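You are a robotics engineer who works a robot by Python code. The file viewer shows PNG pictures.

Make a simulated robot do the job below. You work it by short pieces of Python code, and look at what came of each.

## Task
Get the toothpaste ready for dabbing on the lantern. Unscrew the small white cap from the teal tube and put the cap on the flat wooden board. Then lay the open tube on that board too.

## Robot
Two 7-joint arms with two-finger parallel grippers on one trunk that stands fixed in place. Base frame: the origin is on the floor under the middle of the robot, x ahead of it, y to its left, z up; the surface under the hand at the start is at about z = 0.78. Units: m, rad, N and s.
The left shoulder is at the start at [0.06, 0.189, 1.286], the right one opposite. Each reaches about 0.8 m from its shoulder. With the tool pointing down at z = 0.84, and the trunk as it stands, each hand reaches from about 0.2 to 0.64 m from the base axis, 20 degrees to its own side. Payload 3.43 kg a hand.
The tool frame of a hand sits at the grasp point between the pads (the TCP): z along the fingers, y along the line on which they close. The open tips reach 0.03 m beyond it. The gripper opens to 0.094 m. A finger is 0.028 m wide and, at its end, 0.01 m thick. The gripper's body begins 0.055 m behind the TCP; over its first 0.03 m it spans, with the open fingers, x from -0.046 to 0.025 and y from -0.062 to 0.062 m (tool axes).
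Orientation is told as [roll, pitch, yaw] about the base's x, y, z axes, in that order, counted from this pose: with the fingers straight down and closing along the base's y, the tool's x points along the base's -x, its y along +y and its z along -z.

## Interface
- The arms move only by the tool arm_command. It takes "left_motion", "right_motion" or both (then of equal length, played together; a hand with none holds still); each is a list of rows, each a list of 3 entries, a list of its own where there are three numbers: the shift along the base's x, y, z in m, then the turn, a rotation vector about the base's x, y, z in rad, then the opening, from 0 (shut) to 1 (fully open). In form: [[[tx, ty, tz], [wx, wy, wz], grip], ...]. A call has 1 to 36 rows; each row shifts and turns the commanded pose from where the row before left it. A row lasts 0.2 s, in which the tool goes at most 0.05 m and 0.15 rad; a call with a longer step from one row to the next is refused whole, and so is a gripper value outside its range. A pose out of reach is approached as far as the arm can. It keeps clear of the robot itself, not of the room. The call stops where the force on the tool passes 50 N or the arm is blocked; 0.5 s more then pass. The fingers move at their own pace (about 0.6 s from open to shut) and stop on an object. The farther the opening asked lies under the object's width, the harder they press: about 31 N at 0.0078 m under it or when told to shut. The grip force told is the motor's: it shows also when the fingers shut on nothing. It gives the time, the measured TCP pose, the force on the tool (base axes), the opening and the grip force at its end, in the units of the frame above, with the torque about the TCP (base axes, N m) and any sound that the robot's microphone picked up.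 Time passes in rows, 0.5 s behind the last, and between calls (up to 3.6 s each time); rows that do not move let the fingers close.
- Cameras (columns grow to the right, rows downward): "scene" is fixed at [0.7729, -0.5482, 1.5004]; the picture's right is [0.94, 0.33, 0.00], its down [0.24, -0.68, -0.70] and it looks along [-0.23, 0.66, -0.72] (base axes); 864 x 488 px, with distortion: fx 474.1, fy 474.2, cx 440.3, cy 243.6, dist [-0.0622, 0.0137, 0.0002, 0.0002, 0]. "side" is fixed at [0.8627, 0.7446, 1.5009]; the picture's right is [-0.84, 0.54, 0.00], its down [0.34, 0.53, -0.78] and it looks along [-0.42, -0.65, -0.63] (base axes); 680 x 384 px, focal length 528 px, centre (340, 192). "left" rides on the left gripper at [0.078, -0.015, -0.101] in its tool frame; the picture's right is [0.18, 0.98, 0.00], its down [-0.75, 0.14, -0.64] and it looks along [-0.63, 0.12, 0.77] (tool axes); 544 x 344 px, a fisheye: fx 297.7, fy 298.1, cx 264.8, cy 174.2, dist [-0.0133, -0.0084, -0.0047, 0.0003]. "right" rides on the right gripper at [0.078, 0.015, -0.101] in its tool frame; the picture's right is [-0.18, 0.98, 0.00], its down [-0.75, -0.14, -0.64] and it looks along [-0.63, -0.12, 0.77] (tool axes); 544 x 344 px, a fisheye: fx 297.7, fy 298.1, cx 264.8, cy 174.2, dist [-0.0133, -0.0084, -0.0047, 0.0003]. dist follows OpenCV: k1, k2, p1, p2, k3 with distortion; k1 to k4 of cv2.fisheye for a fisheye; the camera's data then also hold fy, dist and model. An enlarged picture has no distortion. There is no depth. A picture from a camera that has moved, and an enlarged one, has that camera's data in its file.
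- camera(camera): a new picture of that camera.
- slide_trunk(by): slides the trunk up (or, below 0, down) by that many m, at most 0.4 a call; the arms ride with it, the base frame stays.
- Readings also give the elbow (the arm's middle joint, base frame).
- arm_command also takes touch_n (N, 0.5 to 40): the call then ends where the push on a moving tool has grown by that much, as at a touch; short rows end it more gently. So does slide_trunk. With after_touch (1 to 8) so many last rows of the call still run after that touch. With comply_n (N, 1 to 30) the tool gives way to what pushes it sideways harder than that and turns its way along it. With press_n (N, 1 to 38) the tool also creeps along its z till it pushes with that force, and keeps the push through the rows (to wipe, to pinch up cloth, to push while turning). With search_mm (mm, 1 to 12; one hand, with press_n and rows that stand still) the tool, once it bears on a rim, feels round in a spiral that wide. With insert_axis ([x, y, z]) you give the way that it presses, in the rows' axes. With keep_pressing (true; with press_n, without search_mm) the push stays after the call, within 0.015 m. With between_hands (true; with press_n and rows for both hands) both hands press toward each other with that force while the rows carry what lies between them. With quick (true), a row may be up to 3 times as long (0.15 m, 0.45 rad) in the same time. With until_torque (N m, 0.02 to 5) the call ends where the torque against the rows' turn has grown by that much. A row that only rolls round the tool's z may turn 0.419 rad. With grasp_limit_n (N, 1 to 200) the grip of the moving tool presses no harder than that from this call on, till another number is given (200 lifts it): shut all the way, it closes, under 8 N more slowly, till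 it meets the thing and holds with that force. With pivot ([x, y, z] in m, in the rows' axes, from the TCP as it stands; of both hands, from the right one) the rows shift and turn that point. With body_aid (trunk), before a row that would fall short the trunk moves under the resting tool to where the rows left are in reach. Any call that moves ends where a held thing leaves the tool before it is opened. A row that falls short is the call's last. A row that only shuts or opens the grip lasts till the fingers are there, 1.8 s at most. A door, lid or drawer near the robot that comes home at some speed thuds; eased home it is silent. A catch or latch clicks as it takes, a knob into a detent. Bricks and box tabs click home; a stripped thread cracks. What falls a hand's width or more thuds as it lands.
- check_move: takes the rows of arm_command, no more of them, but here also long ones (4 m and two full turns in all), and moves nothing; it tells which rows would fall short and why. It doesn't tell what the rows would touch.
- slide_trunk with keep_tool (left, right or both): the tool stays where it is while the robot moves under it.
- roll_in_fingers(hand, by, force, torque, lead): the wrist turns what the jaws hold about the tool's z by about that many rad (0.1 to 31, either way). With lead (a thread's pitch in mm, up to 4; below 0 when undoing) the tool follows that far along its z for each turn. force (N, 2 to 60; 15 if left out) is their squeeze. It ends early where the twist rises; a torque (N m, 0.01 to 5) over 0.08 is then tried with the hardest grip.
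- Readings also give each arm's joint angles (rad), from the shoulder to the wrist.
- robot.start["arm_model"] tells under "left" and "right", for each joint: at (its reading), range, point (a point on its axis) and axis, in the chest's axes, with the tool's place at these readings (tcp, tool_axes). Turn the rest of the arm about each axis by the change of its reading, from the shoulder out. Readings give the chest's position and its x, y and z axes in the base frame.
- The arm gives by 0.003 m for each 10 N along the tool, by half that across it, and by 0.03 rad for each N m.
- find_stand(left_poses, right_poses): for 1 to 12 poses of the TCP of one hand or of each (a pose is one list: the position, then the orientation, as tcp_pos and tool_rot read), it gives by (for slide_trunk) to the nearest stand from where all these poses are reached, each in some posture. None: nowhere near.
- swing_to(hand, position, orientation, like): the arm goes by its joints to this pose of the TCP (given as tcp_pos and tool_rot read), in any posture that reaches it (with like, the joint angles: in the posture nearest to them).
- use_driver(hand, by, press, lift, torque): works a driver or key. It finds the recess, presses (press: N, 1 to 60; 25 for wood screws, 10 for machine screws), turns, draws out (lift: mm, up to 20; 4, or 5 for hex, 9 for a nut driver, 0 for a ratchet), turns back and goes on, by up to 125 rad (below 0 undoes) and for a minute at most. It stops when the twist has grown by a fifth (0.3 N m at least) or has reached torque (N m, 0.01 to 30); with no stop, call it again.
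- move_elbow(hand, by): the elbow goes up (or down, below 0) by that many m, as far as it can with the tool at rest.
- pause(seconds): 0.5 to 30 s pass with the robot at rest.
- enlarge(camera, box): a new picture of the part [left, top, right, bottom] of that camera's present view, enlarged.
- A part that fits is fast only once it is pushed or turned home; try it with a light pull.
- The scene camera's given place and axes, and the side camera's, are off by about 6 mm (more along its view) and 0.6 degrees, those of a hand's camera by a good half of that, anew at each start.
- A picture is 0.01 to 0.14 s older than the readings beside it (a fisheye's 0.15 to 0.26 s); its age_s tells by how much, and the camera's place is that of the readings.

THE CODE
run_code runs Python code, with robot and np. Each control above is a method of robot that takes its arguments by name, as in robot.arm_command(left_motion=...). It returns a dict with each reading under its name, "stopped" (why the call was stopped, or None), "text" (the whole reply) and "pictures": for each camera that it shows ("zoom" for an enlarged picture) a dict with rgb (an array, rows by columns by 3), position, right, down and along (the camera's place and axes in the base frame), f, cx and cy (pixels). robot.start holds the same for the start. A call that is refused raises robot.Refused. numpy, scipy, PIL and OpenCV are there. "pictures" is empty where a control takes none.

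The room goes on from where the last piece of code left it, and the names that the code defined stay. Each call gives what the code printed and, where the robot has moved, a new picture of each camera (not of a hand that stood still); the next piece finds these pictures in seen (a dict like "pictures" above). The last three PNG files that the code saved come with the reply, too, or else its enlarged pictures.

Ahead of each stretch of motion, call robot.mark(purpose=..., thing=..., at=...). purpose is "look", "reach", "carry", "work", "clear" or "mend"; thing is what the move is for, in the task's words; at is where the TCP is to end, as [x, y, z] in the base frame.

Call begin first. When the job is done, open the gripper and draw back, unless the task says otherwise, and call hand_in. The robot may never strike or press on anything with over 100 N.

Request:
begin()

```text
The code runs in /workdir/runs/start0.
time: 0.0
left_tcp_pos: [0.2966, 0.4599, 0.9975]
left_tool_rot: [-0.002, 0.002, 0.001]
left_force: [-0.5, -0.3, -0.1]
left_ft_torque: [0.0, -0.01, -0.02]
left_finger_gap: 0.0941
left_grip_force: 0.1
left_joint angles: [0.855, 0.634, 0.464, 1.773, 0.002, 0.271, -0.857]
left_elbow: [0.226, 0.3754, 1.454]
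right_tcp_pos: [0.5068, -0.1671, 1.0505]
right_tool_rot: [-0.001, 0.003, 0.001]
right_force: [0.5, 0.6, -0.4]
right_ft_torque: [-0.03, -0.03, 0.0]
right_finger_gap: 0.0941
right_grip_force: 0.0
right_joint angles: [-0.045, 0.749, 0.26, 1.517, 0.0, 0.614, 0.045]
right_elbow: [0.3235, -0.176, 1.4554]
trunk travel left (down, up): [-0.858, 0.132]
chest position: [0.0034, 0.0007, 1.286]
chest axes: [[1.0, -0.0002, -0.0017], [0.0002, 1.0, -0.001], [0.0017, 0.001, 1.0]]
at 0 s; pictures: scene, right, left, side
```

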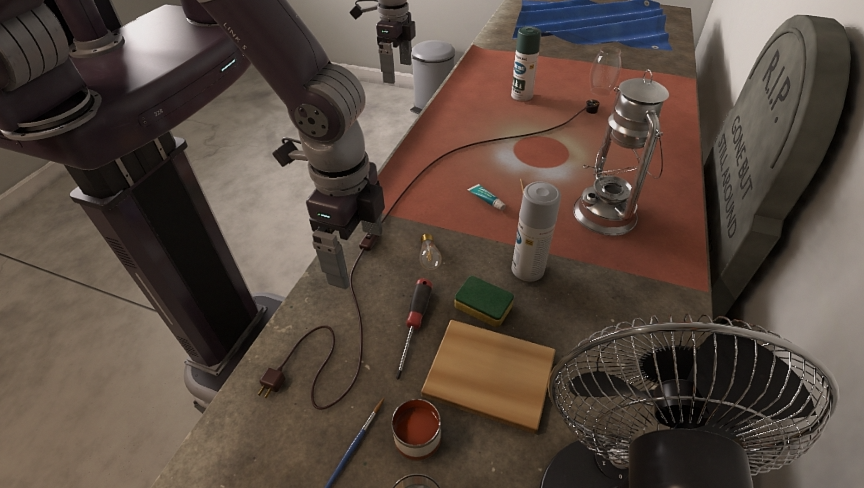

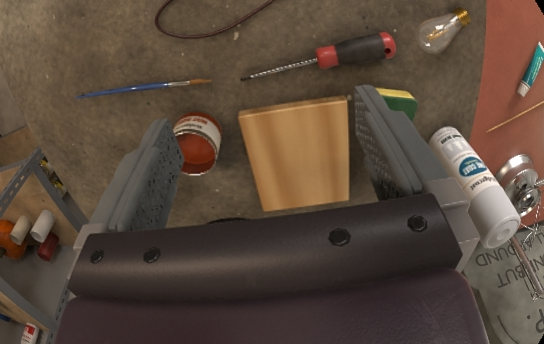

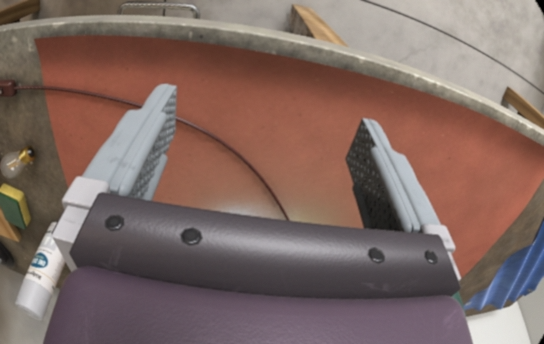

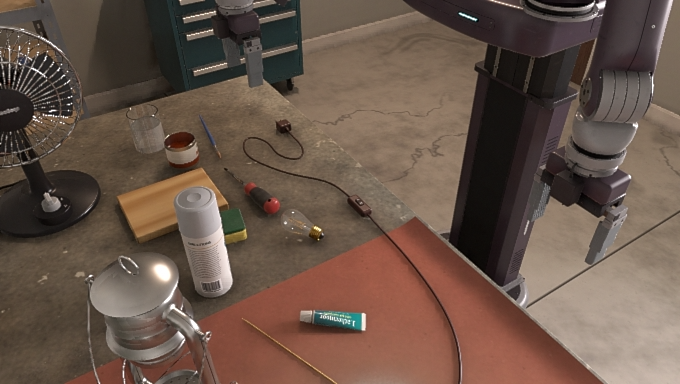

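```python
from PIL import Image
import cv2, json
print(robot.start.keys())
print(robot.start['arm_model'])
for k,v in robot.start['pictures'].items():
    print(k,{a:b for a,b in v.items() if a!='rgb'})
z1=robot.enlarge(camera='scene',box=[450,165,530,225])
z2=robot.enlarge(camera='side',box=[285,290,385,350])
for z in (z1,z2):
    print(z['text']); print({a:b for a,b in z['pictures']['zoom'].items() if a!='rgb'}, z['pictures']['zoom']['rgb'].shape)
```

```text
dict_keys(['stopped', 'text', 'time', 'left_tcp_pos', 'left_tool_rot', 'left_force', 'left_ft_torque', 'left_finger_gap', 'left_grip_force', 'left_joint angles', 'left_elbow', 'right_tcp_pos', 'right_tool_rot', 'right_force', 'right_ft_torque', 'right_finger_gap', 'right_grip_force', 'right_joint angles', 'right_elbow', 'trunk travel left (down, up)', 'chest position', 'chest axes', 'pictures', 'arm_model'])
{'left': {'at': [0.85591, 0.63338, 0.46461, 1.77343, 0.00175, 0.26983, -0.85765], 'range': [[-2.25147, 2.25147], [-0.31416, 2.70526], [-0.45379, 1.65806], [0.03491, 2.56563], [-2.86234, 2.86234], [-2.00713, 0.95993], [-3.00197, 3.00197]], 'point': [[0.0579, 0.1877, -0.0993], [0.0578, 0.1876, 0.0007], [0.1191, 0.2584, 0.1288], [0.2221, 0.377, 0.1706], [0.2593, 0.4198, 0.0965], [0.2918, 0.457, -0.0806], [0.2919, 0.4571, -0.1506]], 'axis': [[-0.0017, -0.001, 1.0], [-0.7552, 0.6555, -0.0007], [-0.7552, 0.6555, -0.0007], [-0.7552, 0.6555, -0.0007], [-0.1767, -0.2026, 0.9632], [-0.7563, 0.6543, -0.0011], [-0.0024, -0.001, 1.0]], 'slides': [False, False, False, False, False, False, False], 'tcp': [0.2922, 0.4572, -0.2856], 'tool_axes': [[-1.0, 0.0001, -0.0024], [0.0001, 1.0, 0.001], [0.0024, 0.001, -1.0]]}, 'right': {'at': [-0.0459, 0.74944, 0.26058, 1.51704, -0.00017, 0.61366, 0.04608], 'range': [[-2.25147, 2.25147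], [-0.31416, 2.70526], [-0.45379, 1.65806], [0.03491, 2.56563], [-2.86234, 2.86234], [-2.00713, 0.95993], [-3.00197, 3.00197]], 'point': [[0.0579, -0.19, -0.0997], [0.0578, -0.1901, 0.0003], [0.1656, -0.1853, 0.1167], [0.3183, -0.1783, 0.172], [0.3965, -0.1746, 0.1215], [0.5027, -0.1696, -0.0286], [0.5029, -0.1696, -0.0986]], 'axis': [[0.0017, 0.001, -1.0], [-0.0459, 0.9989, 0.0009], [-0.0459, 0.9989, 0.0009], [-0.0459, 0.9989, 0.0009], [0.5773, 0.0273, -0.8161], [-0.046, 0.9989, 0.0008], [0.0025, 0.0009, -1.0]], 'slides': [False, False, False, False, False, False, False], 'tcp': [0.5032, -0.1694, -0.2336], 'tool_axes': [[-1.0, 0.0001, -0.0025], [0.0001, 1.0, 0.0009], [0.0025, 0.0009, -1.0]]}}
scene {'position': array([ 0.7729, -0.5482,  1.5004]), 'right': array([0.9429, 0.3332, 0.    ]), 'down': array([ 0.239 , -0.6763, -0.6967]), 'along': array([-0.2321,  0.6569, -0.7173]), 'f': 474.1, 'cx': 440.3, 'cy': 243.6, 'fy': 474.2, 'dist': array([-0.0622,  0.0137,  0.0002,  0.0002,  0.    ]), 'model': 'radial', 'age_s': 0.026}
right {'position': array([ 0.4291, -0.1525,  1.1502]), 'right': array([1.849e-01, 9.827e-01, 2.000e-04]), 'down': array([ 0.7539, -0.1419,  0.6415]), 'along': array([ 0.6305, -0.1185, -0.7671]), 'f': 297.7, 'cx': 264.8, 'cy': 174.2, 'fy': 298.1, 'dist': array([-0.0133, -0.0084, -0.0047,  0.0003]), 'model': 'fisheye', 'age_s': 0.222}
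left {'position': array([0.2184, 0.4444, 1.0988]), 'right': array([-0.183 ,  0.9832, -0.001 ]), 'down': array([0.7548, 0.1412, 0.6407]), 'along': array([ 0.63  ,  0.1165, -0.7678]), 'f': 297.7, 'cx': 264.8, 'cy': 174.2, 'fy': 298.1, 'dist': array([-0.0133, -0.0084, -0.0047,  0.0003]), 'model': 'fisheye', 'age_s': 0.176}
side {'position': array([0.8627, 0.7446, 1.5009]), 'right': array([-0.8406,  0.5416,  0.    ]), 'down': array([ 0.3407,  0.5288, -0.7774]), 'along': array([-0.4211, -0.6535, -0.629 ]), 'f': 527.5, 'cx': 340.0, 'cy': 192.0, 'age_s': 0.037}
8.07 times; it has an f, cx and cy of its own
{'position': array([ 0.7729, -0.5482,  1.5004]), 'right': array([0.9429, 0.3332, 0.    ]), 'down': array([ 0.239 , -0.6763, -0.6967]), 'along': array([-0.2321,  0.6569, -0.7173]), 'f': 3824.3, 'cx': 29.5, 'cy': 636.1, 'age_s': 0.026} (486, 864, 3)
6.40 times; it has an f, cx and cy of its own
{'position': array([0.8627, 0.7446, 1.5009]), 'right': array([-0.8406,  0.5416,  0.    ]), 'down': array([ 0.3407,  0.5288, -0.7774]), 'along': array([-0.4211, -0.6535, -0.629 ]), 'f': 3376.1, 'cx': 372.0, 'cy': -627.2, 'age_s': 0.037} (384, 680, 3)
at 0 s; pictures: 002_zoom.png, 003_zoom.png
```

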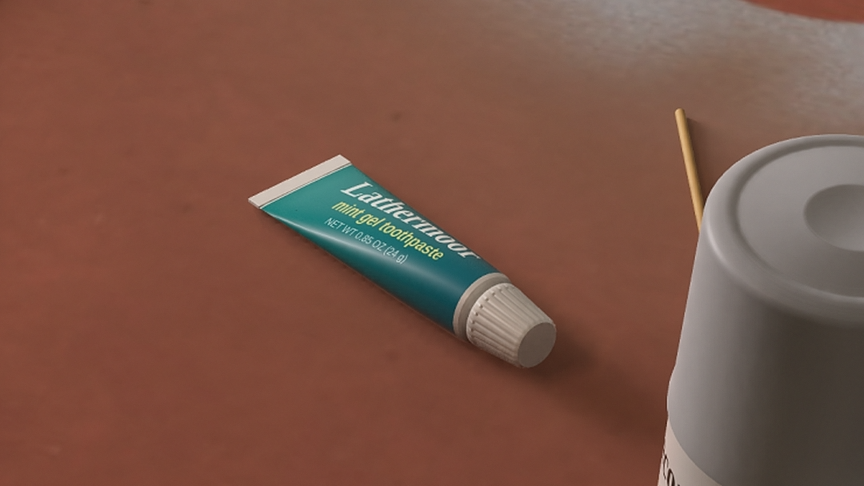

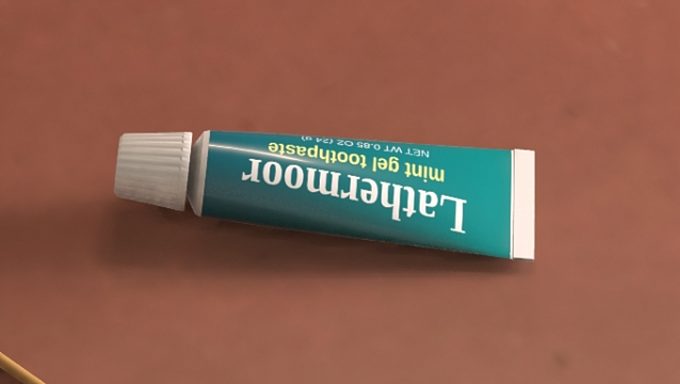

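```python
from scipy.spatial.transform import Rotation as Rot
np.set_printoptions(precision=4,suppress=True)
def ray(c,u,v):
    f=c['f'];fy=c.get('fy',f)
    K=np.array([[f,0,c['cx']],[0,fy,c['cy']],[0,0,1.]])
    p=np.array([[[u,v]]],float)
    if c.get('model')=='fisheye': n=cv2.fisheye.undistortPoints(p,K,np.array(c['dist']))[0,0]
    elif 'dist' in c: n=cv2.undistortPoints(p,K,np.array(c['dist']))[0,0]
    else: n=[(u-c['cx'])/f,(v-c['cy'])/fy]
    d=n[0]*np.array(c['right'])+n[1]*np.array(c['down'])+np.array(c['along'])
    return np.array(c['position']),d/np.linalg.norm(d)
def onz(c,u,v,z):
    o,d=ray(c,u,v);return o+d*(z-o[2])/d[2]
def tri(*rs):
    A=np.zeros((3,3));b=np.zeros(3)
    for o,d in rs:
        M=np.eye(3)-np.outer(d,d);A+=M;b+=M@o
    p=np.linalg.solve(A,b)
    return p,[float(np.linalg.norm(np.cross(p-o,d))) for o,d in rs]
def proj(c,P):
    P=np.atleast_2d(P)-c['position']
    Q=np.stack([P@c['right'],P@c['down'],P@c['along']],1)
    f=c['f'];fy=c.get('fy',f)
    K=np.array([[f,0,c['cx']],[0,fy,c['cy']],[0,0,1.]])
    if c.get('model')=='fisheye': return cv2.fisheye.projectPoints(Q[None],np.zeros(3),np.zeros(3),K,np.array(c['dist']))[0][0]
    return cv2.projectPoints(Q,np.zeros(3),np.zeros(3),K,np.array(c.get('dist',np.zeros(5)),float))[0][:,0]
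A=z1['pictures']['zoom'];B=z2['pictures']['zoom']
S=robot.start['pictures']
# crimp corners
print('c1',tri(ray(A,248,200),ray(B,534,151)))
print('c2',tri(ray(A,340,155),ray(B,534,259)))
print('captip',tri(ray(A,537,344),ray(B,116,167)))
print('skewer tip',onz(A,680,112,.782))
for n,(a,b) in dict(board1=((452,320),(137,240)),board2=((555,349),(117,197))).items(): pass
for p in [(452,320),(555,349),(538,427),(423,390)]: print(onz(S['scene'],*p,.795))
for p in [(117,197),(202,168),(137,239)]: print(onz(S['side'],*p,.795))
z3=robot.enlarge(camera='scene',box=[400,260,600,440])
z4=robot.enlarge(camera='side',box=[100,150,280,260])
z5=robot.enlarge(camera='right',box=[444,10,544,140])
```

```text
c1 (array([0.5339, 0.2992, 0.7866]), [0.008700974708859218, 0.008700974708859173])
c2 (array([0.5536, 0.3272, 0.7874]), [0.008765087266121189, 0.008765087266121427])
captip (array([0.6317, 0.2517, 0.7977]), [0.008630450509094433, 0.008630450509094448])
skewer tip [0.6522 0.3833 0.782 ]
[ 0.6282 -0.0755  0.795 ]
[ 0.8141 -0.0742  0.795 ]
[ 0.8142 -0.2191  0.795 ]
[ 0.6275 -0.2198  0.795 ]
[ 0.7934 -0.2287  0.795 ]
[ 0.605  -0.2296  0.795 ]
[ 0.7947 -0.0791  0.795 ]
at 0 s; pictures: 004_zoom.png, 005_zoom.png, 006_zoom.png
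```

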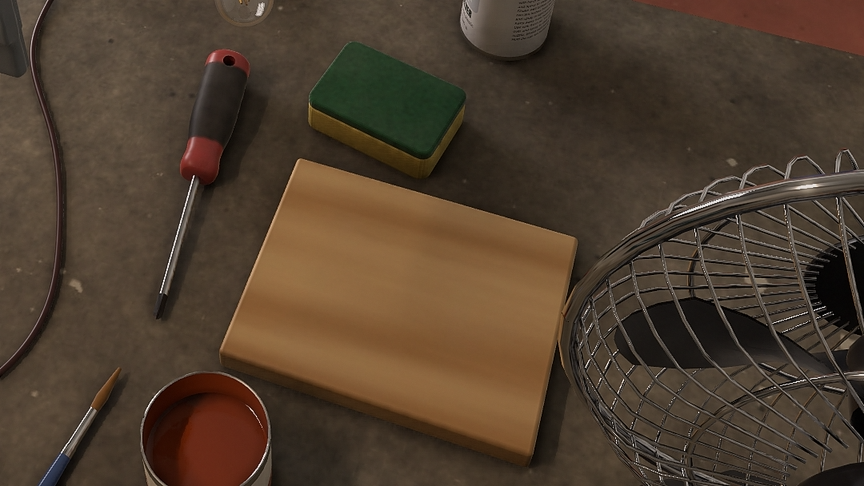

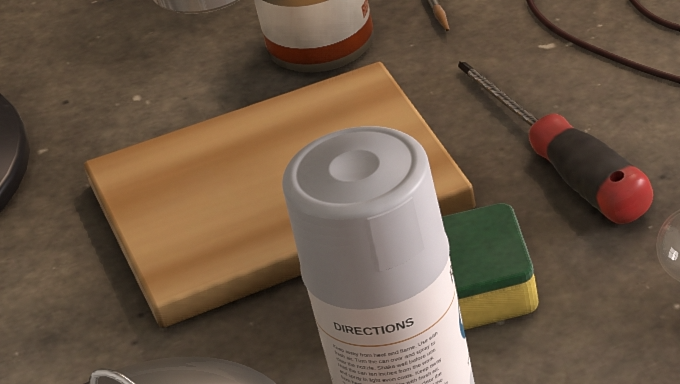

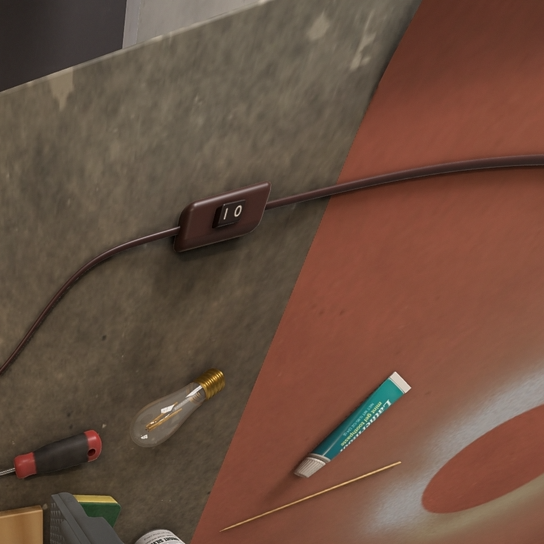

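```python
def zm(cam,box):
    return robot.enlarge(camera=cam,box=box)['pictures']['zoom']
Z={}
Z['sc_tube']=A;Z['si_tube']=B;Z['sc_board']=z3['pictures']['zoom'];Z['si_board']=z4['pictures']['zoom'];Z['r_tube']=z5['pictures']['zoom']
Z['sc_rh']=zm('scene',[290,200,410,300])
Z['sc_lh']=zm('scene',[350,20,450,90])
Z['si_rh']=zm('side',[190,20,300,95])
```

```text
at 0 s; pictures: 007_zoom.png, 008_zoom.png, 009_zoom.png
```

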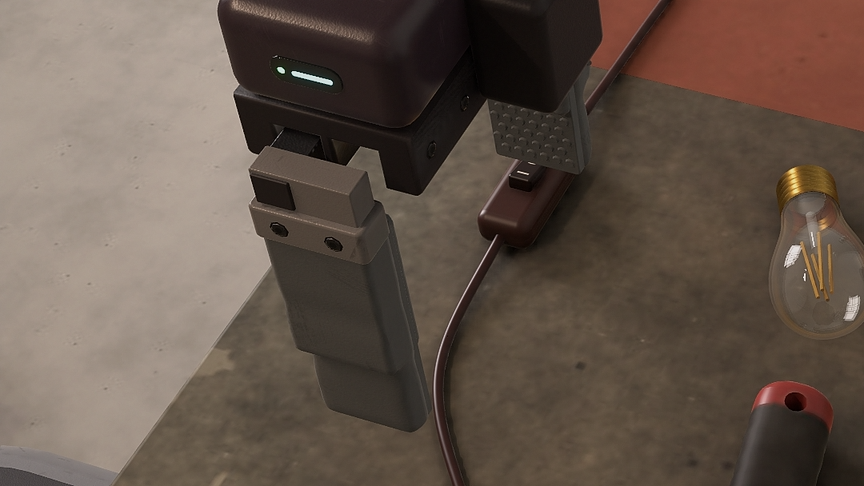

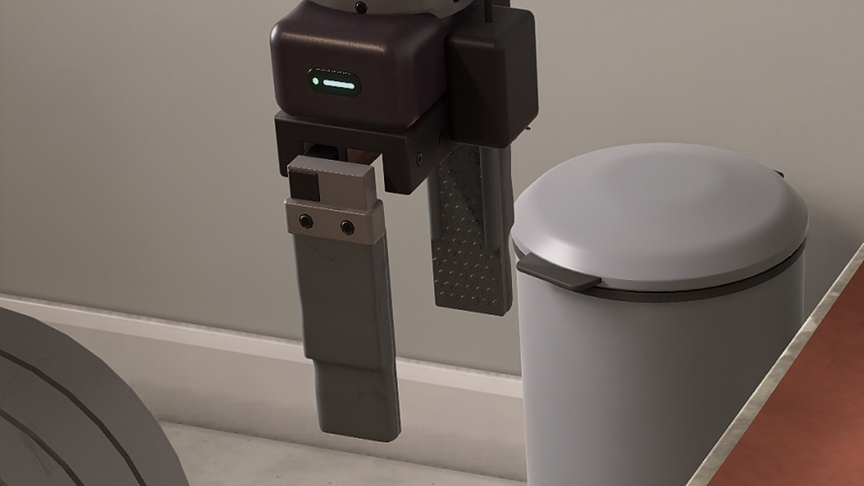

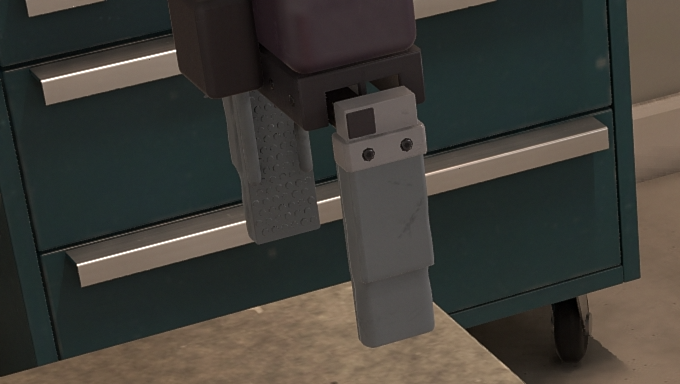

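```python
Z['si_lh']=zm('side',[530,170,670,275])
Z['r_board']=zm('right',[200,50,400,225])
Z['l_l']=zm('left',[0,20,130,250])
```

```text
at 0 s; pictures: 010_zoom.png, 011_zoom.png, 012_zoom.png
```

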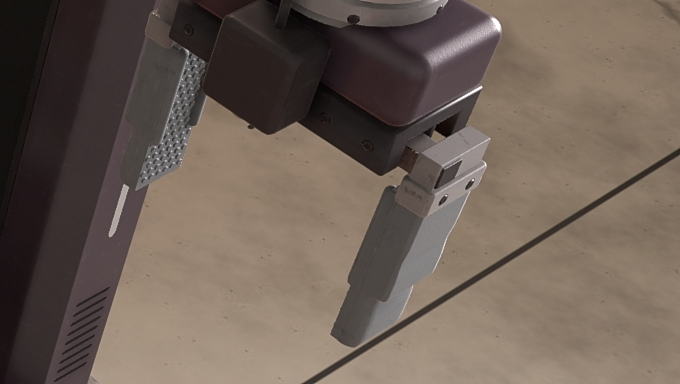

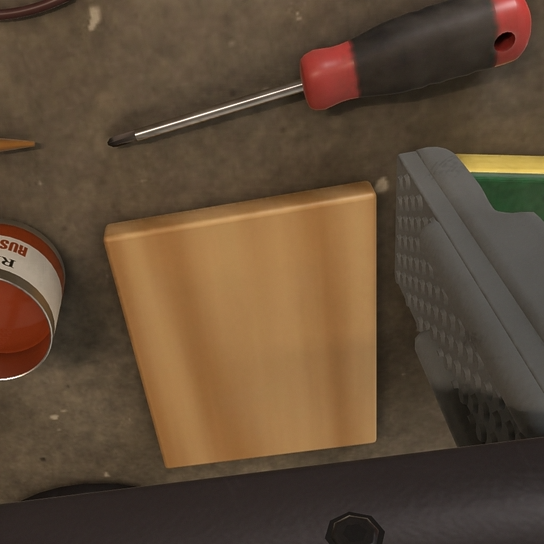

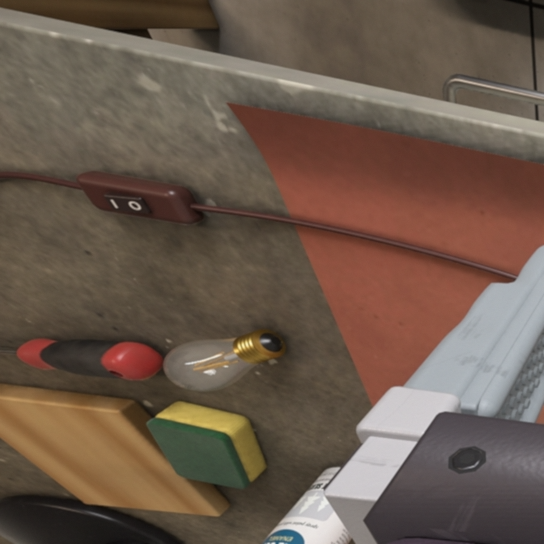

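```python
Z['sc_sw']=zm('scene',[340,170,480,280])
Z['si_sw']=zm('side',[270,180,430,270])
Z['si_sk']=zm('side',[180,270,380,384])
```

```text
at 0 s; pictures: 013_zoom.png, 014_zoom.png, 015_zoom.png
```

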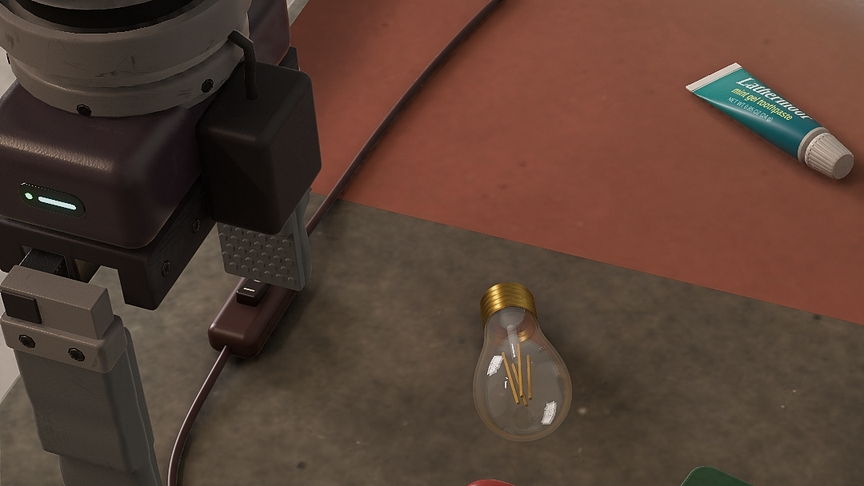

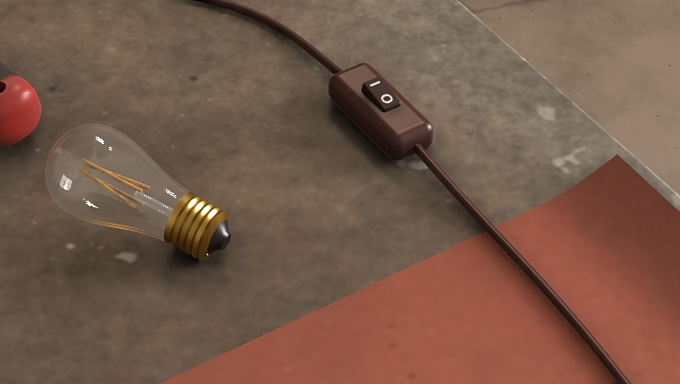

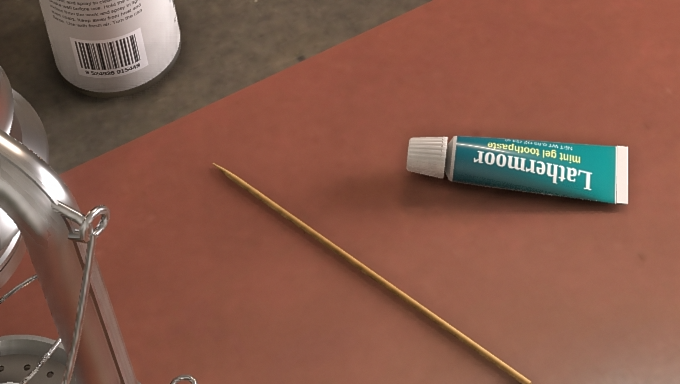

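```python
from scipy.optimize import least_squares
camof=lambda k:{'sc':'scene','si':'side','r':'right','l':'left'}[k.split('_')[0]]
obs={
'b_nl':[('sc_board',300,159),('r_board',375,194)],
'b_nr':[('sc_board',220,355),('si_board',381,62),('r_board',106,238)],
'b_fl':[('sc_board',577,238),('si_board',156,309),('r_board',376,441)],
'b_fr':[('sc_board',533,456),('si_board',85,162),('r_board',166,467)],
'sd_tip':[('sc_board',159,317),('si_board',460,64),('r_board',109,143)],
'br_tip':[('sc_board',121,368),('si_board',449,31),('r_board',39,144)],
'sd_hole':[('sc_board',229,61),('si_board',618,175),('r_board',505,41),('r_tube',91,442)],
'c1':[('sc_tube',248,200),('si_tube',534,151),('r_tube',396,372)],
'c2':[('sc_tube',340,155),('si_tube',534,259),('r_tube',412,389)],
'captip':[('sc_tube',537,344),('si_tube',117,167)],
'paper':[('si_sw',618,155),('l_l',227,102)],
'swO':[('si_sw',386,99),('r_tube',238,211),('l_l',135,205)],
'swI':[('si_sw',375,84),('r_tube',226,214),('l_l',114,204),('sc_rh',523,172)],
'sk1':[('si_sk',212,164),('r_tube',220,531)],
'sk2':[('sc_tube',680,110),('r_tube',401,463)],
}
R0=np.diag([-1.,1,-1])
def toolR(rot): return Rot.from_euler('xyz',rot).as_matrix()@R0
def rotof(R): return Rot.from_matrix(R@R0.T).as_euler('xyz')
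st=robot.start
def tp(s,h,p): return np.array(s[h+'_tcp_pos'])+toolR(s[h+'_tool_rot'])@np.array(p)
known=[('sc_lh',469,311,tp(st,'left',[0,.047,.03])),('si_rh',288.5,236,tp(st,'right',[0,-.047,.03])),('sc_rh',537.5,164,tp(st,'right',[0,.047,.03])),('si_lh',158,177.5,tp(st,'left',[0,-.047,.03]))]
for k,u,v,P in known: print(k,u,v,proj(Z[k],P))
cams=['scene','side','right','left']
names=list(obs)
def cray(c,cor,u,v):
    o,d=ray(c,u,v);return o+cor[:3],Rot.from_rotvec(cor[3:]).apply(d)
def res(x):
    C={c:x[6*i:6*i+6] for i,c in enumerate(cams)};P=x[24:].reshape(-1,3);r=[]
    for c in cams:
        s=1 if c in('scene','side') else .55
        r+=list(C[c][:3]/(.005*s))+list(C[c][3:]/(.008*s))
    for n,p in zip(names,P):
        for k,u,v in obs[n]:
            o,d=cray(Z[k],C[camof(k)],u,v);r+=list(np.cross(p-o,d)/.0008)
    for k,u,v,p in known:
        o,d=cray(Z[k],C[camof(k)],u,v);r+=list(np.cross(p-o,d)/.0012)
    return np.array(r)
x0=np.r_[np.zeros(24),np.concatenate([tri(*[ray(Z[k],u,v) for k,u,v in obs[n]])[0] for n in names])]
sol=least_squares(res,x0,x_scale=.001);print(sol.cost,len(sol.fun))
COR={c:sol.x[6*i:6*i+6] for i,c in enumerate(cams)};PT=dict(zip(names,sol.x[24:].reshape(-1,3)))
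for c in cams:print(c,COR[c])
for n in names:print(n,PT[n],np.round(tri(*[cray(Z[k],COR[camof(k)],u,v) for k,u,v in obs[n]])[1],4))
print(sol.fun[-12:])
```

```text
sc_lh 469 311 [[444.9701 300.4825]]
si_rh 288.5 236 [[275.3751 242.4869]]
sc_rh 537.5 164 [[509.4906 149.5702]]
si_lh 158 177.5 [[159.3216 193.4314]]
73.06277006396608 162
scene [-0.0084  0.0013 -0.0009  0.0001  0.0056 -0.001 ]
side [ 0.0011  0.0077  0.0032 -0.0006 -0.0078  0.003 ]
right [ 0.003   0.      0.0008 -0.002   0.0031  0.0025]
left [ 0.0023 -0.0001  0.0012 -0.0011 -0.0022  0.0022]
b_nl [ 0.6159 -0.0761  0.7981] [0.0001 0.0001]
b_nr [ 0.6153 -0.2236  0.797 ] [0.001  0.0006 0.0011]
b_fl [ 0.8027 -0.0751  0.7972] [0.0006 0.0006 0.0008]
b_fr [ 0.8026 -0.2238  0.798 ] [0.0003 0.0002 0.0002]
sd_tip [ 0.5681 -0.2093  0.786 ] [0.0007 0.0004 0.0008]
br_tip [ 0.5605 -0.2466  0.7868] [0.0009 0.0005 0.0011]
sd_hole [ 0.5422 -0.0223  0.8096] [0.0025 0.002  0.0035 0.0073]
c1 [0.5304 0.3011 0.7832] [0.0003 0.0002 0.0004]
c2 [0.5504 0.3295 0.784 ] [0.0006 0.0005 0.0008]
captip [0.6285 0.2538 0.7941] [0.0002 0.0002]
paper [0.3097 0.1609 0.79  ] [0. 0.]
swO [0.3854 0.0758 0.7994] [0.0001 0.0002 0.0002]
swI [0.3854 0.066  0.8024] [0.0002 0.0006 0.     0.0006]
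sk1 [0.7091 0.1966 0.7817] [0.0001 0.0001]
sk2 [0.6409 0.3829 0.7841] [0.0001 0.0001]
[ 0.1316  0.0254 -0.0654  0.6033 -0.016  -0.4136 -0.3638  0.211   0.3838
 -0.3581 -0.0469  0.4083]
at 0 s; pictures: none, as the robot has not moved
```

```python
obs.pop('sd_hole');names=list(obs)
x0=np.r_[np.zeros(24),np.concatenate([tri(*[ray(Z[k],u,v) for k,u,v in obs[n]])[0] for n in names])]
sol=least_squares(res,x0,x_scale=.001);print(sol.cost,len(sol.fun))
COR={c:sol.x[6*i:6*i+6] for i,c in enumerate(cams)};PT=dict(zip(names,sol.x[24:].reshape(-1,3)))
for c in cams:print(c,COR[c])
for n in names:print(n,PT[n],np.round(tri(*[cray(Z[k],COR[camof(k)],u,v) for k,u,v in obs[n]])[1],4))
def fix(c,cam,R=None):
    c=dict(c);cor=COR[cam].copy()
    if R is not None:
        M=R@toolR(st[cam+'_tool_rot']).T;cor=np.r_[M@cor[:3],M@cor[3:]]
    r=Rot.from_rotvec(cor[3:])
    c['position']=c['position']+cor[:3]
    for k in('right','down','along'):c[k]=r.apply(c[k])
    return c
Af,Bf=fix(A,'scene'),fix(B,'side');SC,SI=fix(S['scene'],'scene'),fix(S['side'],'side')
for n,p,z in [('captop1',(121,135),.793),('captop2',(114,196),.793),('capb1',(192,131),.792),('capb2',(184,211),.792),('sh1',(207,130),.791),('sh2',(198,216),.791),('cr1',(513,150),.784),('cr2',(511,259),.784)]:
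    print(n,onz(Bf,*p,z))
print('can top',tri(ray(SC,541,192),ray(SI,195,198)))
print('lantern top',tri(ray(SC,648,72),ray(SI,128,258)))
print('lantern base',onz(SC,605,215,.785))
print('fan base',onz(SI,50,203,.79))
print('fan hub',onz(SI,10,108,1.03))
print('green can',onz(SC,522,95,.78))
print('chimney',onz(SC,602,88,.78))
print('tin',tri(ray(SC,416,421),ray(SI,180,141)))
print('glass',tri(ray(SC,415,493),ray(SI,143,112)))
print('sponge',onz(SC,484,297,.81))
print('bulb',tri(ray(SC,431,257),ray(SI,294,222)))
Image.fromarray(S['scene']['rgb']).resize((1728,976),Image.LANCZOS).save('a.png')
Image.fromarray(S['side']['rgb']).resize((1360,768),Image.LANCZOS).save('b.png')
```

```text
10.80654152582166 150
scene [-0.0067  0.0012 -0.0001 -0.0012  0.0075 -0.0009]
side [ 0.0028  0.0076  0.0037  0.0003 -0.0061  0.0027]
right [ 0.0009  0.0005  0.0003 -0.0035  0.0009  0.0014]
left [ 0.0018 -0.0002  0.001  -0.001  -0.0017  0.0017]
b_nl [ 0.6155 -0.0758  0.7964] [0.0002 0.0002]
b_nr [ 0.6149 -0.2241  0.7959] [0.0008 0.0006 0.0009]
b_fl [ 0.8028 -0.0753  0.7962] [0.0004 0.0005 0.0006]
b_fr [ 0.8027 -0.2243  0.797 ] [0.0005 0.0003 0.0003]
sd_tip [ 0.5676 -0.2097  0.7849] [0.0009 0.0002 0.001 ]
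br_tip [ 0.5599 -0.2471  0.7857] [0.0006 0.0002 0.0007]
c1 [0.5299 0.3011 0.7823] [0.0001 0.     0.    ]
c2 [0.55   0.3294 0.7832] [0.0003 0.0003 0.0004]
captip [0.6284 0.2536 0.7934] [0.0002 0.0002]
paper [0.309  0.1607 0.7897] [0.0001 0.0001]
swO [0.3846 0.0754 0.799 ] [0.0003 0.0002 0.0001]
swI [0.3848 0.0657 0.802 ] [0.0003 0.0006 0.0001 0.0006]
sk1 [0.7089 0.1966 0.7809] [0.0003 0.0003]
sk2 [0.6408 0.3842 0.7823] [0.0001 0.0001]
captop1 [0.6225 0.2449 0.793 ]
captop2 [0.6336 0.2609 0.793 ]
capb1 [0.6059 0.2532 0.792 ]
capb2 [0.6205 0.274  0.792 ]
sh1 [0.6021 0.2543 0.791 ]
sh2 [0.6179 0.2767 0.791 ]
cr1 [0.5351 0.2988 0.784 ]
cr2 [0.555  0.3269 0.784 ]
can top (array([0.7173, 0.1003, 0.9816]), [0.0007245901266232475, 0.0007245901266232034])
lantern top (array([0.8474, 0.3246, 1.1184]), [2.9628933913463716e-05, 2.9628933913197364e-05])
lantern base [0.8497 0.3135 0.785 ]
fan base [ 0.9259 -0.2888  0.79  ]
fan hub [ 0.9185 -0.2588  1.03  ]
green can [0.5535 0.7974 0.78  ]
chimney [0.7833 0.9277 0.78  ]
tin (array([ 0.6334, -0.2884,  0.8399]), [0.0005508374924848224, 0.000550837492484864])
glass (array([ 0.6758, -0.39  ,  0.8798]), [0.0027107056675458982, 0.0027107056675460426])
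sponge [ 0.659  -0.0172  0.81  ]
bulb (array([0.5295, 0.0526, 0.8007]), [0.0001418715659675807, 0.00014187156596754246])
at 0 s; pictures: a.png, b.png
```

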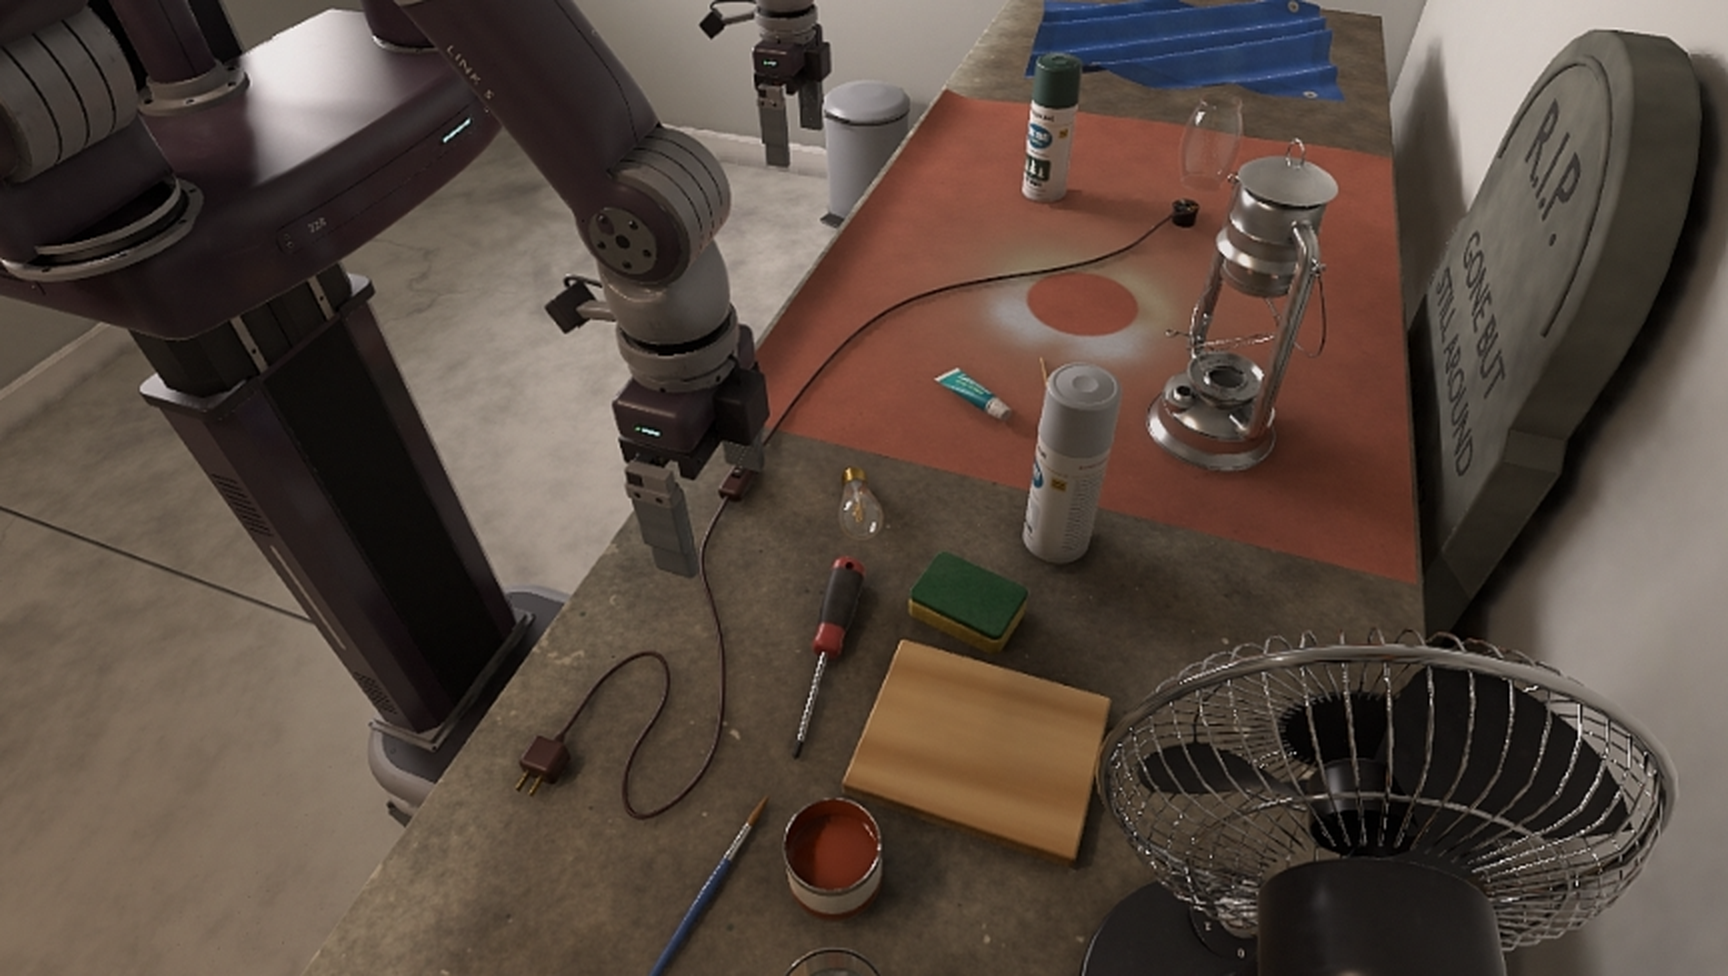

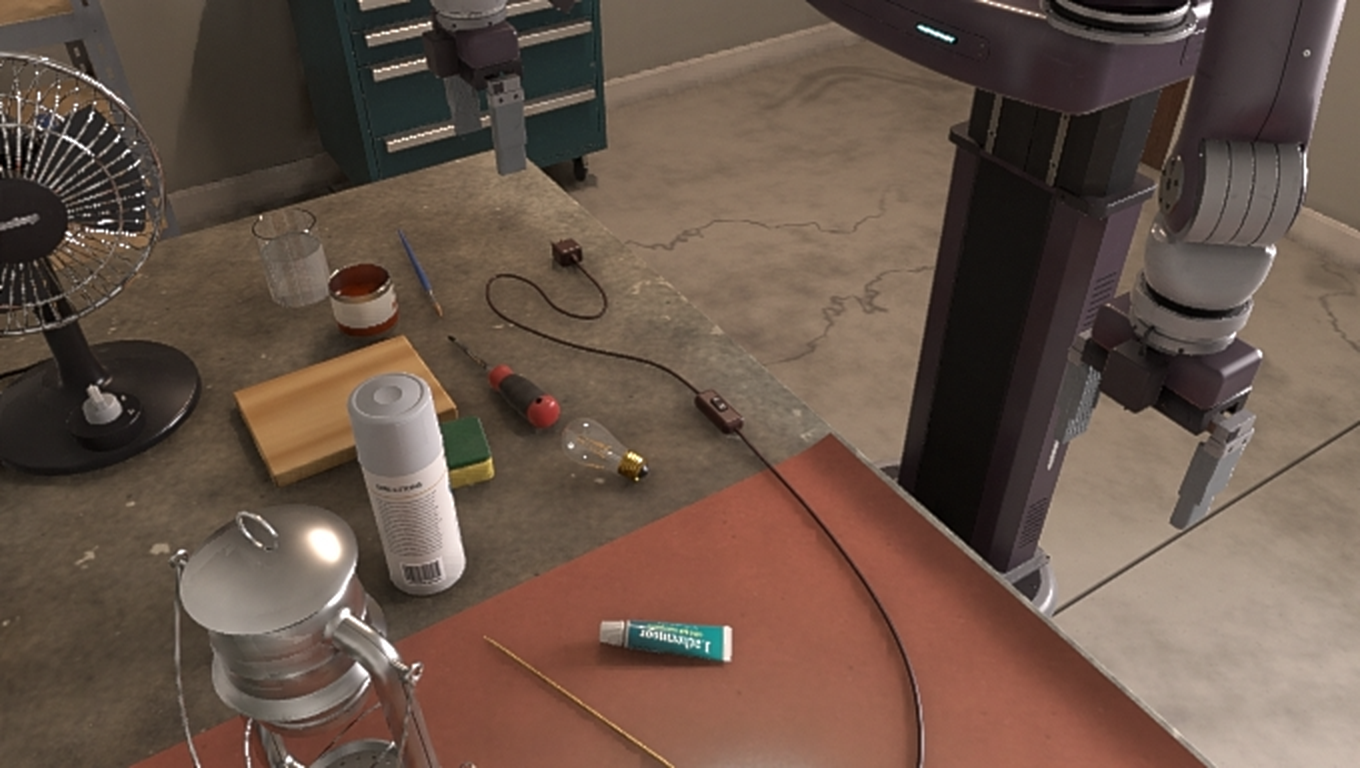

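```python
AM=st['arm_model'];CH=np.array(st['chest position']);CA=np.array(st['chest axes']).T
def fk(h,q,dz=0):
    m=AM[h];R=np.eye(3);t=np.zeros(3);pts=[]
    for i in range(7):
        a=np.array(m['axis'][i]);a=a/np.linalg.norm(a);p=np.array(m['point'][i])
        pts.append(R@p+t)
        Ri=Rot.from_rotvec(a*(q[i]-m['at'][i])).as_matrix()
        t=t+R@(p-Ri@p);R=R@Ri
    c=CH+[0,0,dz]
    return c+CA@(R@m['tcp']+t),CA@R@np.array(m['tool_axes']).T,np.array(pts)@CA.T+c
def ik(h,P,R,q0,dz=0):
    rg=np.array(AM[h]['range']);q0=np.clip(q0,rg[:,0]+.031,rg[:,1]-.031)
    def f(q):
        p,r,_=fk(h,q,dz);return np.r_[(p-P)*10,Rot.from_matrix(r@R.T).as_rotvec()*2,(q-q0)*.01]
    s=least_squares(f,q0,bounds=(rg[:,0]+.03,rg[:,1]-.03));return np.round(s.x,2),round(np.linalg.norm(s.fun[:3])/10,4),round(np.linalg.norm(s.fun[3:6])/2,3)
def RL(yaw,lean,spin=0): # lean: fingers tip toward heading yaw
    return Rot.from_euler('z',yaw,degrees=True).as_matrix()@Rot.from_euler('y',-lean,degrees=True).as_matrix()@Rot.from_euler('z',spin,degrees=True).as_matrix()@R0
crimp=(PT['c1']+PT['c2'])/2;tip=PT['captip'];t0=(tip-crimp)/np.linalg.norm(tip-crimp)
yaw0=np.degrees(np.arctan2(t0[1],t0[0]));print(crimp,t0,yaw0,np.linalg.norm(tip-crimp))
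qL=np.array(st['left_joint angles']);qR=np.array(st['right_joint angles'])
print(proj(SC,S['right']['position'])*2)
for dz in(0,-.08,-.15):
    print('dz',dz)
    for lean in(25,30,35):
        Rg=RL(yaw0,lean);Pg=crimp+t0*.068-Rg[:,2]*.03
        g=ik('left',Pg,Rg,qL,dz);print(' grasp',lean,g)
        Rp=RL(-30,lean);Pp=np.array([.70,-.135,.807])-Rp[:,2]*.03
        print(' place',lean,ik('left',Pp,Rp,g[0],dz))
    for lean in(0,10,15,20):
        Rp=RL(0,lean);Pp=np.array([.645,-.195,.80])-Rp[:,2]*.03
        print(' cap',lean,ik('right',Pp,Rp,qR,dz))
```

```text
[0.54   0.3152 0.7827] [ 0.8165 -0.5688  0.0988] -34.86369345111261 0.10834355845254508
[[586.7366 325.1933]]
dz 0
 grasp 25 (array([ 0.31,  1.53,  0.38,  0.65,  0.86,  0.46, -1.68]), np.float64(0.0), np.float64(0.0))
 place 25 (array([-0.46,  2.02, -0.21,  0.34,  0.05,  0.41, -0.1 ]), np.float64(0.0593), np.float64(0.155))
 grasp 30 (array([ 0.34,  1.49,  0.53,  0.54,  1.04,  0.49, -1.87]), np.float64(0.0), np.float64(0.0))
 place 30 (array([-0.46,  2.04, -0.21,  0.34,  0.08,  0.34, -0.13]), np.float64(0.0525), np.float64(0.121))
 grasp 35 (array([ 0.37,  1.49,  0.63,  0.44,  1.2 ,  0.54, -2.03]), np.float64(0.0), np.float64(0.0))
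 place 35 (array([-0.46,  2.05, -0.21,  0.34,  0.12,  0.26, -0.17]), np.float64(0.0465), np.float64(0.09))
 cap 0 (array([ 0.01,  1.99, -0.22,  0.34, -0.  ,  0.92, -0.01]), np.float64(0.0231), np.float64(0.102))
 cap 10 (array([ 0.01,  2.01, -0.21,  0.35,  0.  ,  0.81, -0.01]), np.float64(0.0036), np.float64(0.015))
 cap 15 (array([ 0.01,  1.78, -0.04,  0.6 ,  0.01,  0.53, -0.02]), np.float64(0.0), np.float64(0.0))
 cap 20 (array([ 0.01,  1.66,  0.07,  0.75,  0.01,  0.32, -0.02]), np.float64(0.0), np.float64(0.0))
dz -0.08
 grasp 25 (array([ 0.31,  1.18,  0.54,  0.84,  0.87,  0.45, -1.69]), np.float64(0.0), np.float64(0.0))
 place 25 (array([-0.46,  1.89, -0.21,  0.34,  0.04,  0.58, -0.09]), np.float64(0.0342), np.float64(0.113))
 grasp 30 (array([ 0.34,  1.12,  0.71,  0.72,  1.05,  0.49, -1.88]), np.float64(0.0), np.float64(0.0))
 place 30 (array([-0.46,  1.91, -0.21,  0.34,  0.06,  0.51, -0.11]), np.float64(0.0258), np.float64(0.078))
 grasp 35 (array([ 0.37,  1.1 ,  0.84,  0.62,  1.2 ,  0.54, -2.04]), np.float64(0.0), np.float64(0.0))
 place 35 (array([-0.46,  1.93, -0.21,  0.34,  0.09,  0.43, -0.13]), np.float64(0.0177), np.float64(0.048))
 cap 0 (array([ 0.01,  1.73, -0.21,  0.63,  0.  ,  0.93, -0.01]), np.float64(0.0089), np.float64(0.062))
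 cap 10 (array([ 0.01,  1.52,  0.02,  0.77,  0.  ,  0.67, -0.01]), np.float64(0.0), np.float64(0.0))
 cap 15 (array([ 0.01,  1.41,  0.1 ,  0.9 ,  0.01,  0.47, -0.02]), np.float64(0.0), np.float64(0.0))
 cap 20 (array([ 0.01,  1.34,  0.17,  0.99,  0.01,  0.29, -0.02]), np.float64(0.0), np.float64(0.0))
dz -0.15
 grasp 25 (array([ 0.31,  0.97,  0.53,  1.03,  0.82,  0.48, -1.63]), np.float64(0.0), np.float64(0.0))
 place 25 (array([-0.46,  1.77, -0.21,  0.34,  0.04,  0.72, -0.08]), np.float64(0.0209), np.float64(0.081))
 grasp 30 (array([ 0.34,  0.9 ,  0.71,  0.92,  1.01,  0.5 , -1.83]), np.float64(0.0), np.float64(0.0))
 place 30 (array([-0.46,  1.79, -0.21,  0.34,  0.05,  0.66, -0.1 ]), np.float64(0.0116), np.float64(0.042))
 grasp 35 (array([ 0.37,  0.85,  0.85,  0.83,  1.16,  0.55, -1.99]), np.float64(0.0), np.float64(0.0))
 place 35 (array([-0.46,  1.8 , -0.21,  0.34,  0.07,  0.59, -0.11]), np.float64(0.0023), np.float64(0.008))
 cap 0 (array([ 0.01,  1.51, -0.21,  0.85,  0.  ,  0.93, -0.01]), np.float64(0.0067), np.float64(0.057))
 cap 10 (array([ 0.01,  1.29,  0.07,  0.92,  0.  ,  0.69, -0.01]), np.float64(0.0), np.float64(0.0))
 cap 15 (array([ 0.01,  1.2 ,  0.13,  1.04,  0.01,  0.51, -0.02]), np.float64(0.0), np.float64(0.0))
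 cap 20 (array([ 0.01,  1.13,  0.2 ,  1.13,  0.01,  0.33, -0.02]), np.float64(0.0), np.float64(0.0))
at 0 s; pictures: none, as the robot has not moved
```

```python
for dz in(-.15,-.18,-.22):
    print('dz',dz)
    for lean in(35,38,40):
        Rg=RL(yaw0,lean);Pg=crimp+t0*.068-Rg[:,2]*.03
        g=ik('left',Pg,Rg,qL,dz)
        Rp=RL(-30,lean);Pp=np.array([.703,-.142,.807])-Rp[:,2]*.03
        print(' place',lean,ik('left',Pp,Rp,g[0],dz))
dz=-.18;lean=38
Rg=RL(yaw0,lean);Pg=crimp+t0*.068-Rg[:,2]*.03;g=ik('left',Pg,Rg,qL,dz);print(g)
tt=Rg.T@t0;print(tt)
for C in([.52,.03,.93],[.56,.0,.93]):
  for yaw in(-70,-90,-105):
    for el in(35,50,65):
        R=RL(yaw,lean+el-5.67);t=R@tt
        P=np.array(C)-t*.03-R[:,2]*.03
        l=ik('left',P,R,g[0],dz)
        out=[]
        for sp in(-60,):
            Rr=RL(yaw+180,90-el,sp);out.append(ik('right',np.array(C)+t*.022,Rr,qR,dz))
        print(C,yaw,el,'L',*l,'wrist',fk('left',l[0],dz)[2][5].round(2),'R',*out[0])
```

```text
dz -0.15
 place 35 (array([-0.46,  1.8 , -0.21,  0.34,  0.06,  0.58, -0.1 ]), np.float64(0.0062), np.float64(0.021))
 place 38 (array([-0.46,  1.8 , -0.19,  0.34,  0.07,  0.53, -0.11]), np.float64(0.0009), np.float64(0.003))
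 place 40 (array([-0.46,  1.64,  0.04,  0.35,  0.1 ,  0.42, -0.14]), np.float64(0.0001), np.float64(0.0))
dz -0.18
 place 35 (array([-0.46,  1.75, -0.21,  0.34,  0.06,  0.64, -0.09]), np.float64(0.002), np.float64(0.007))
 place 38 (array([-0.46,  1.54,  0.07,  0.37,  0.08,  0.49, -0.12]), np.float64(0.0), np.float64(0.0))
 place 40 (array([-0.46,  1.46,  0.17,  0.4 ,  0.1 ,  0.41, -0.14]), np.float64(0.0), np.float64(0.0))
dz -0.22
 place 35 (array([-0.46,  1.52, -0.02,  0.39,  0.06,  0.64, -0.09]), np.float64(0.0001), np.float64(0.0))
 place 38 (array([-0.46,  1.37,  0.16,  0.45,  0.08,  0.5 , -0.12]), np.float64(0.0), np.float64(0.0))
 place 40 (array([-0.46,  1.31,  0.24,  0.48,  0.1 ,  0.42, -0.14]), np.float64(0.0), np.float64(0.0))
(array([ 0.39,  0.76,  0.89,  0.87,  1.23,  0.58, -2.05]), np.float64(0.0), np.float64(0.0))
[-0.845   0.      0.5348]
[0.52, 0.03, 0.93] -70 35 L [ 0.11  0.25  1.18  1.19  1.57  0.93 -2.57] 0.0084 0.181 wrist [0.43 0.23 1.03] R [-0.14  1.02 -0.21  1.69  1.08  0.93 -1.44] 0.0185 0.279
[0.52, 0.03, 0.93] -70 50 L [ 0.07  0.1   1.63  0.8   1.71  0.93 -2.53] 0.021 0.373 wrist [0.41 0.21 1.  ] R [-0.18  1.   -0.21  1.6   0.84  0.93 -1.23] 0.0108 0.136
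[0.52, 0.03, 0.93] -70 65 L [ 0.02  0.19  1.63  0.74  1.86  0.93 -2.57] 0.0354 0.574 wrist [0.41 0.2  0.98] R [-0.26  0.99 -0.21  1.51  0.54  0.93 -0.94] 0.0041 0.046
[0.52, 0.03, 0.93] -90 35 L [ 0.09  1.01 -0.21  1.9   1.35  0.93 -2.69] 0.0148 0.325 wrist [0.48 0.23 1.05] R [-0.1   1.01 -0.21  1.78  1.3   0.93 -1.42] 0.0044 0.086
[0.52, 0.03, 0.93] -90 50 L [ 0.08  1.05 -0.21  1.92  1.47  0.93 -2.77] 0.0191 0.547 wrist [0.47 0.22 1.03] R [-0.16  0.68  0.38  1.33  0.95  0.89 -1.04] 0.0 0.0
[0.52, 0.03, 0.93] -90 65 L [ 0.01  0.25  1.63  0.58  1.63  0.93 -2.45] 0.0422 0.749 wrist [0.44 0.19 0.99] R [-0.26  0.71  0.24  1.36  0.6   0.81 -0.68] 0.0 0.0
[0.52, 0.03, 0.93] -105 35 L [ 0.06  1.04 -0.21  1.8   1.17  0.93 -2.67] 0.0268 0.454 wrist [0.5  0.21 1.05] R [-0.1   0.46  0.79  1.29  1.46  0.88 -1.35] 0.0 0.0
[0.52, 0.03, 0.93] -105 50 L [ 0.05  1.08 -0.21  1.83  1.3   0.93 -2.74] 0.0315 0.658 wrist [0.49 0.21 1.03] R [-0.18  0.47  0.63  1.35  1.12  0.7  -0.98] 0.0 0.0
[0.52, 0.03, 0.93] -105 65 L [ 0.04  1.11 -0.21  1.84  1.41  0.93 -2.76] 0.0339 0.876 wrist [0.49 0.21 1.01] R [-0.28  0.61  0.31  1.45  0.65  0.64 -0.48] 0.0 0.0
[0.56, 0.0, 0.93] -70 35 L [ 0.04  0.36  1.2   0.94  1.57  0.93 -2.45] 0.0071 0.143 wrist [0.47 0.2  1.03] R [-0.08  1.06 -0.22  1.58  1.03  0.93 -1.4 ] 0.0239 0.346
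[0.56, 0.0, 0.93] -70 50 L [ 0.    0.3   1.63  0.49  1.73  0.93 -2.42] 0.0193 0.315 wrist [0.45 0.19 0.99] R [-0.12  1.05 -0.22  1.5   0.8   0.93 -1.22] 0.0167 0.206
[0.56, 0.0, 0.93] -70 65 L [-0.04  0.45  1.63  0.34  1.89  0.93 -2.45] 0.0378 0.49 wrist [0.46 0.17 0.96] R [-0.2   1.03 -0.21  1.42  0.52  0.93 -0.98] 0.01 0.111
[0.56, 0.0, 0.93] -90 35 L [ 0.03  1.08 -0.21  1.73  1.37  0.93 -2.58] 0.0147 0.318 wrist [0.51 0.2  1.04] R [-0.05  1.05 -0.21  1.65  1.22  0.93 -1.34] 0.0083 0.144
[0.56, 0.0, 0.93] -90 50 L [ 0.01  1.12 -0.21  1.75  1.51  0.93 -2.66] 0.0198 0.528 wrist [0.51 0.19 1.02] R [-0.09  1.04 -0.21  1.52  0.91  0.93 -1.04] 0.0019 0.025
[0.56, 0.0, 0.93] -90 65 L [-0.05  0.53  1.63  0.15  1.67  0.93 -2.3 ] 0.0442 0.691 wrist [0.48 0.17 0.97] R [-0.19  0.84  0.15  1.22  0.55  0.92 -0.67] 0.0 0.0
[0.56, 0.0, 0.93] -105 35 L [-0.    1.11 -0.21  1.63  1.2   0.93 -2.56] 0.027 0.465 wrist [0.53 0.19 1.05] R [-0.02  0.71  0.46  1.34  1.38  0.93 -1.31] 0.0 0.0
[0.56, 0.0, 0.93] -105 50 L [-0.01  1.14 -0.21  1.66  1.35  0.93 -2.63] 0.0309 0.658 wrist [0.52 0.18 1.03] R [-0.1   0.64  0.45  1.29  1.03  0.78 -0.93] 0.0 0.0
[0.56, 0.0, 0.93] -105 65 L [-0.03  1.18 -0.21  1.67  1.47  0.93 -2.64] 0.034 0.865 wrist [0.52 0.17 1.01] R [-0.2   0.74  0.22  1.33  0.59  0.74 -0.48] 0.0 0.0
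at 0 s; pictures: none, as the robot has not moved
```

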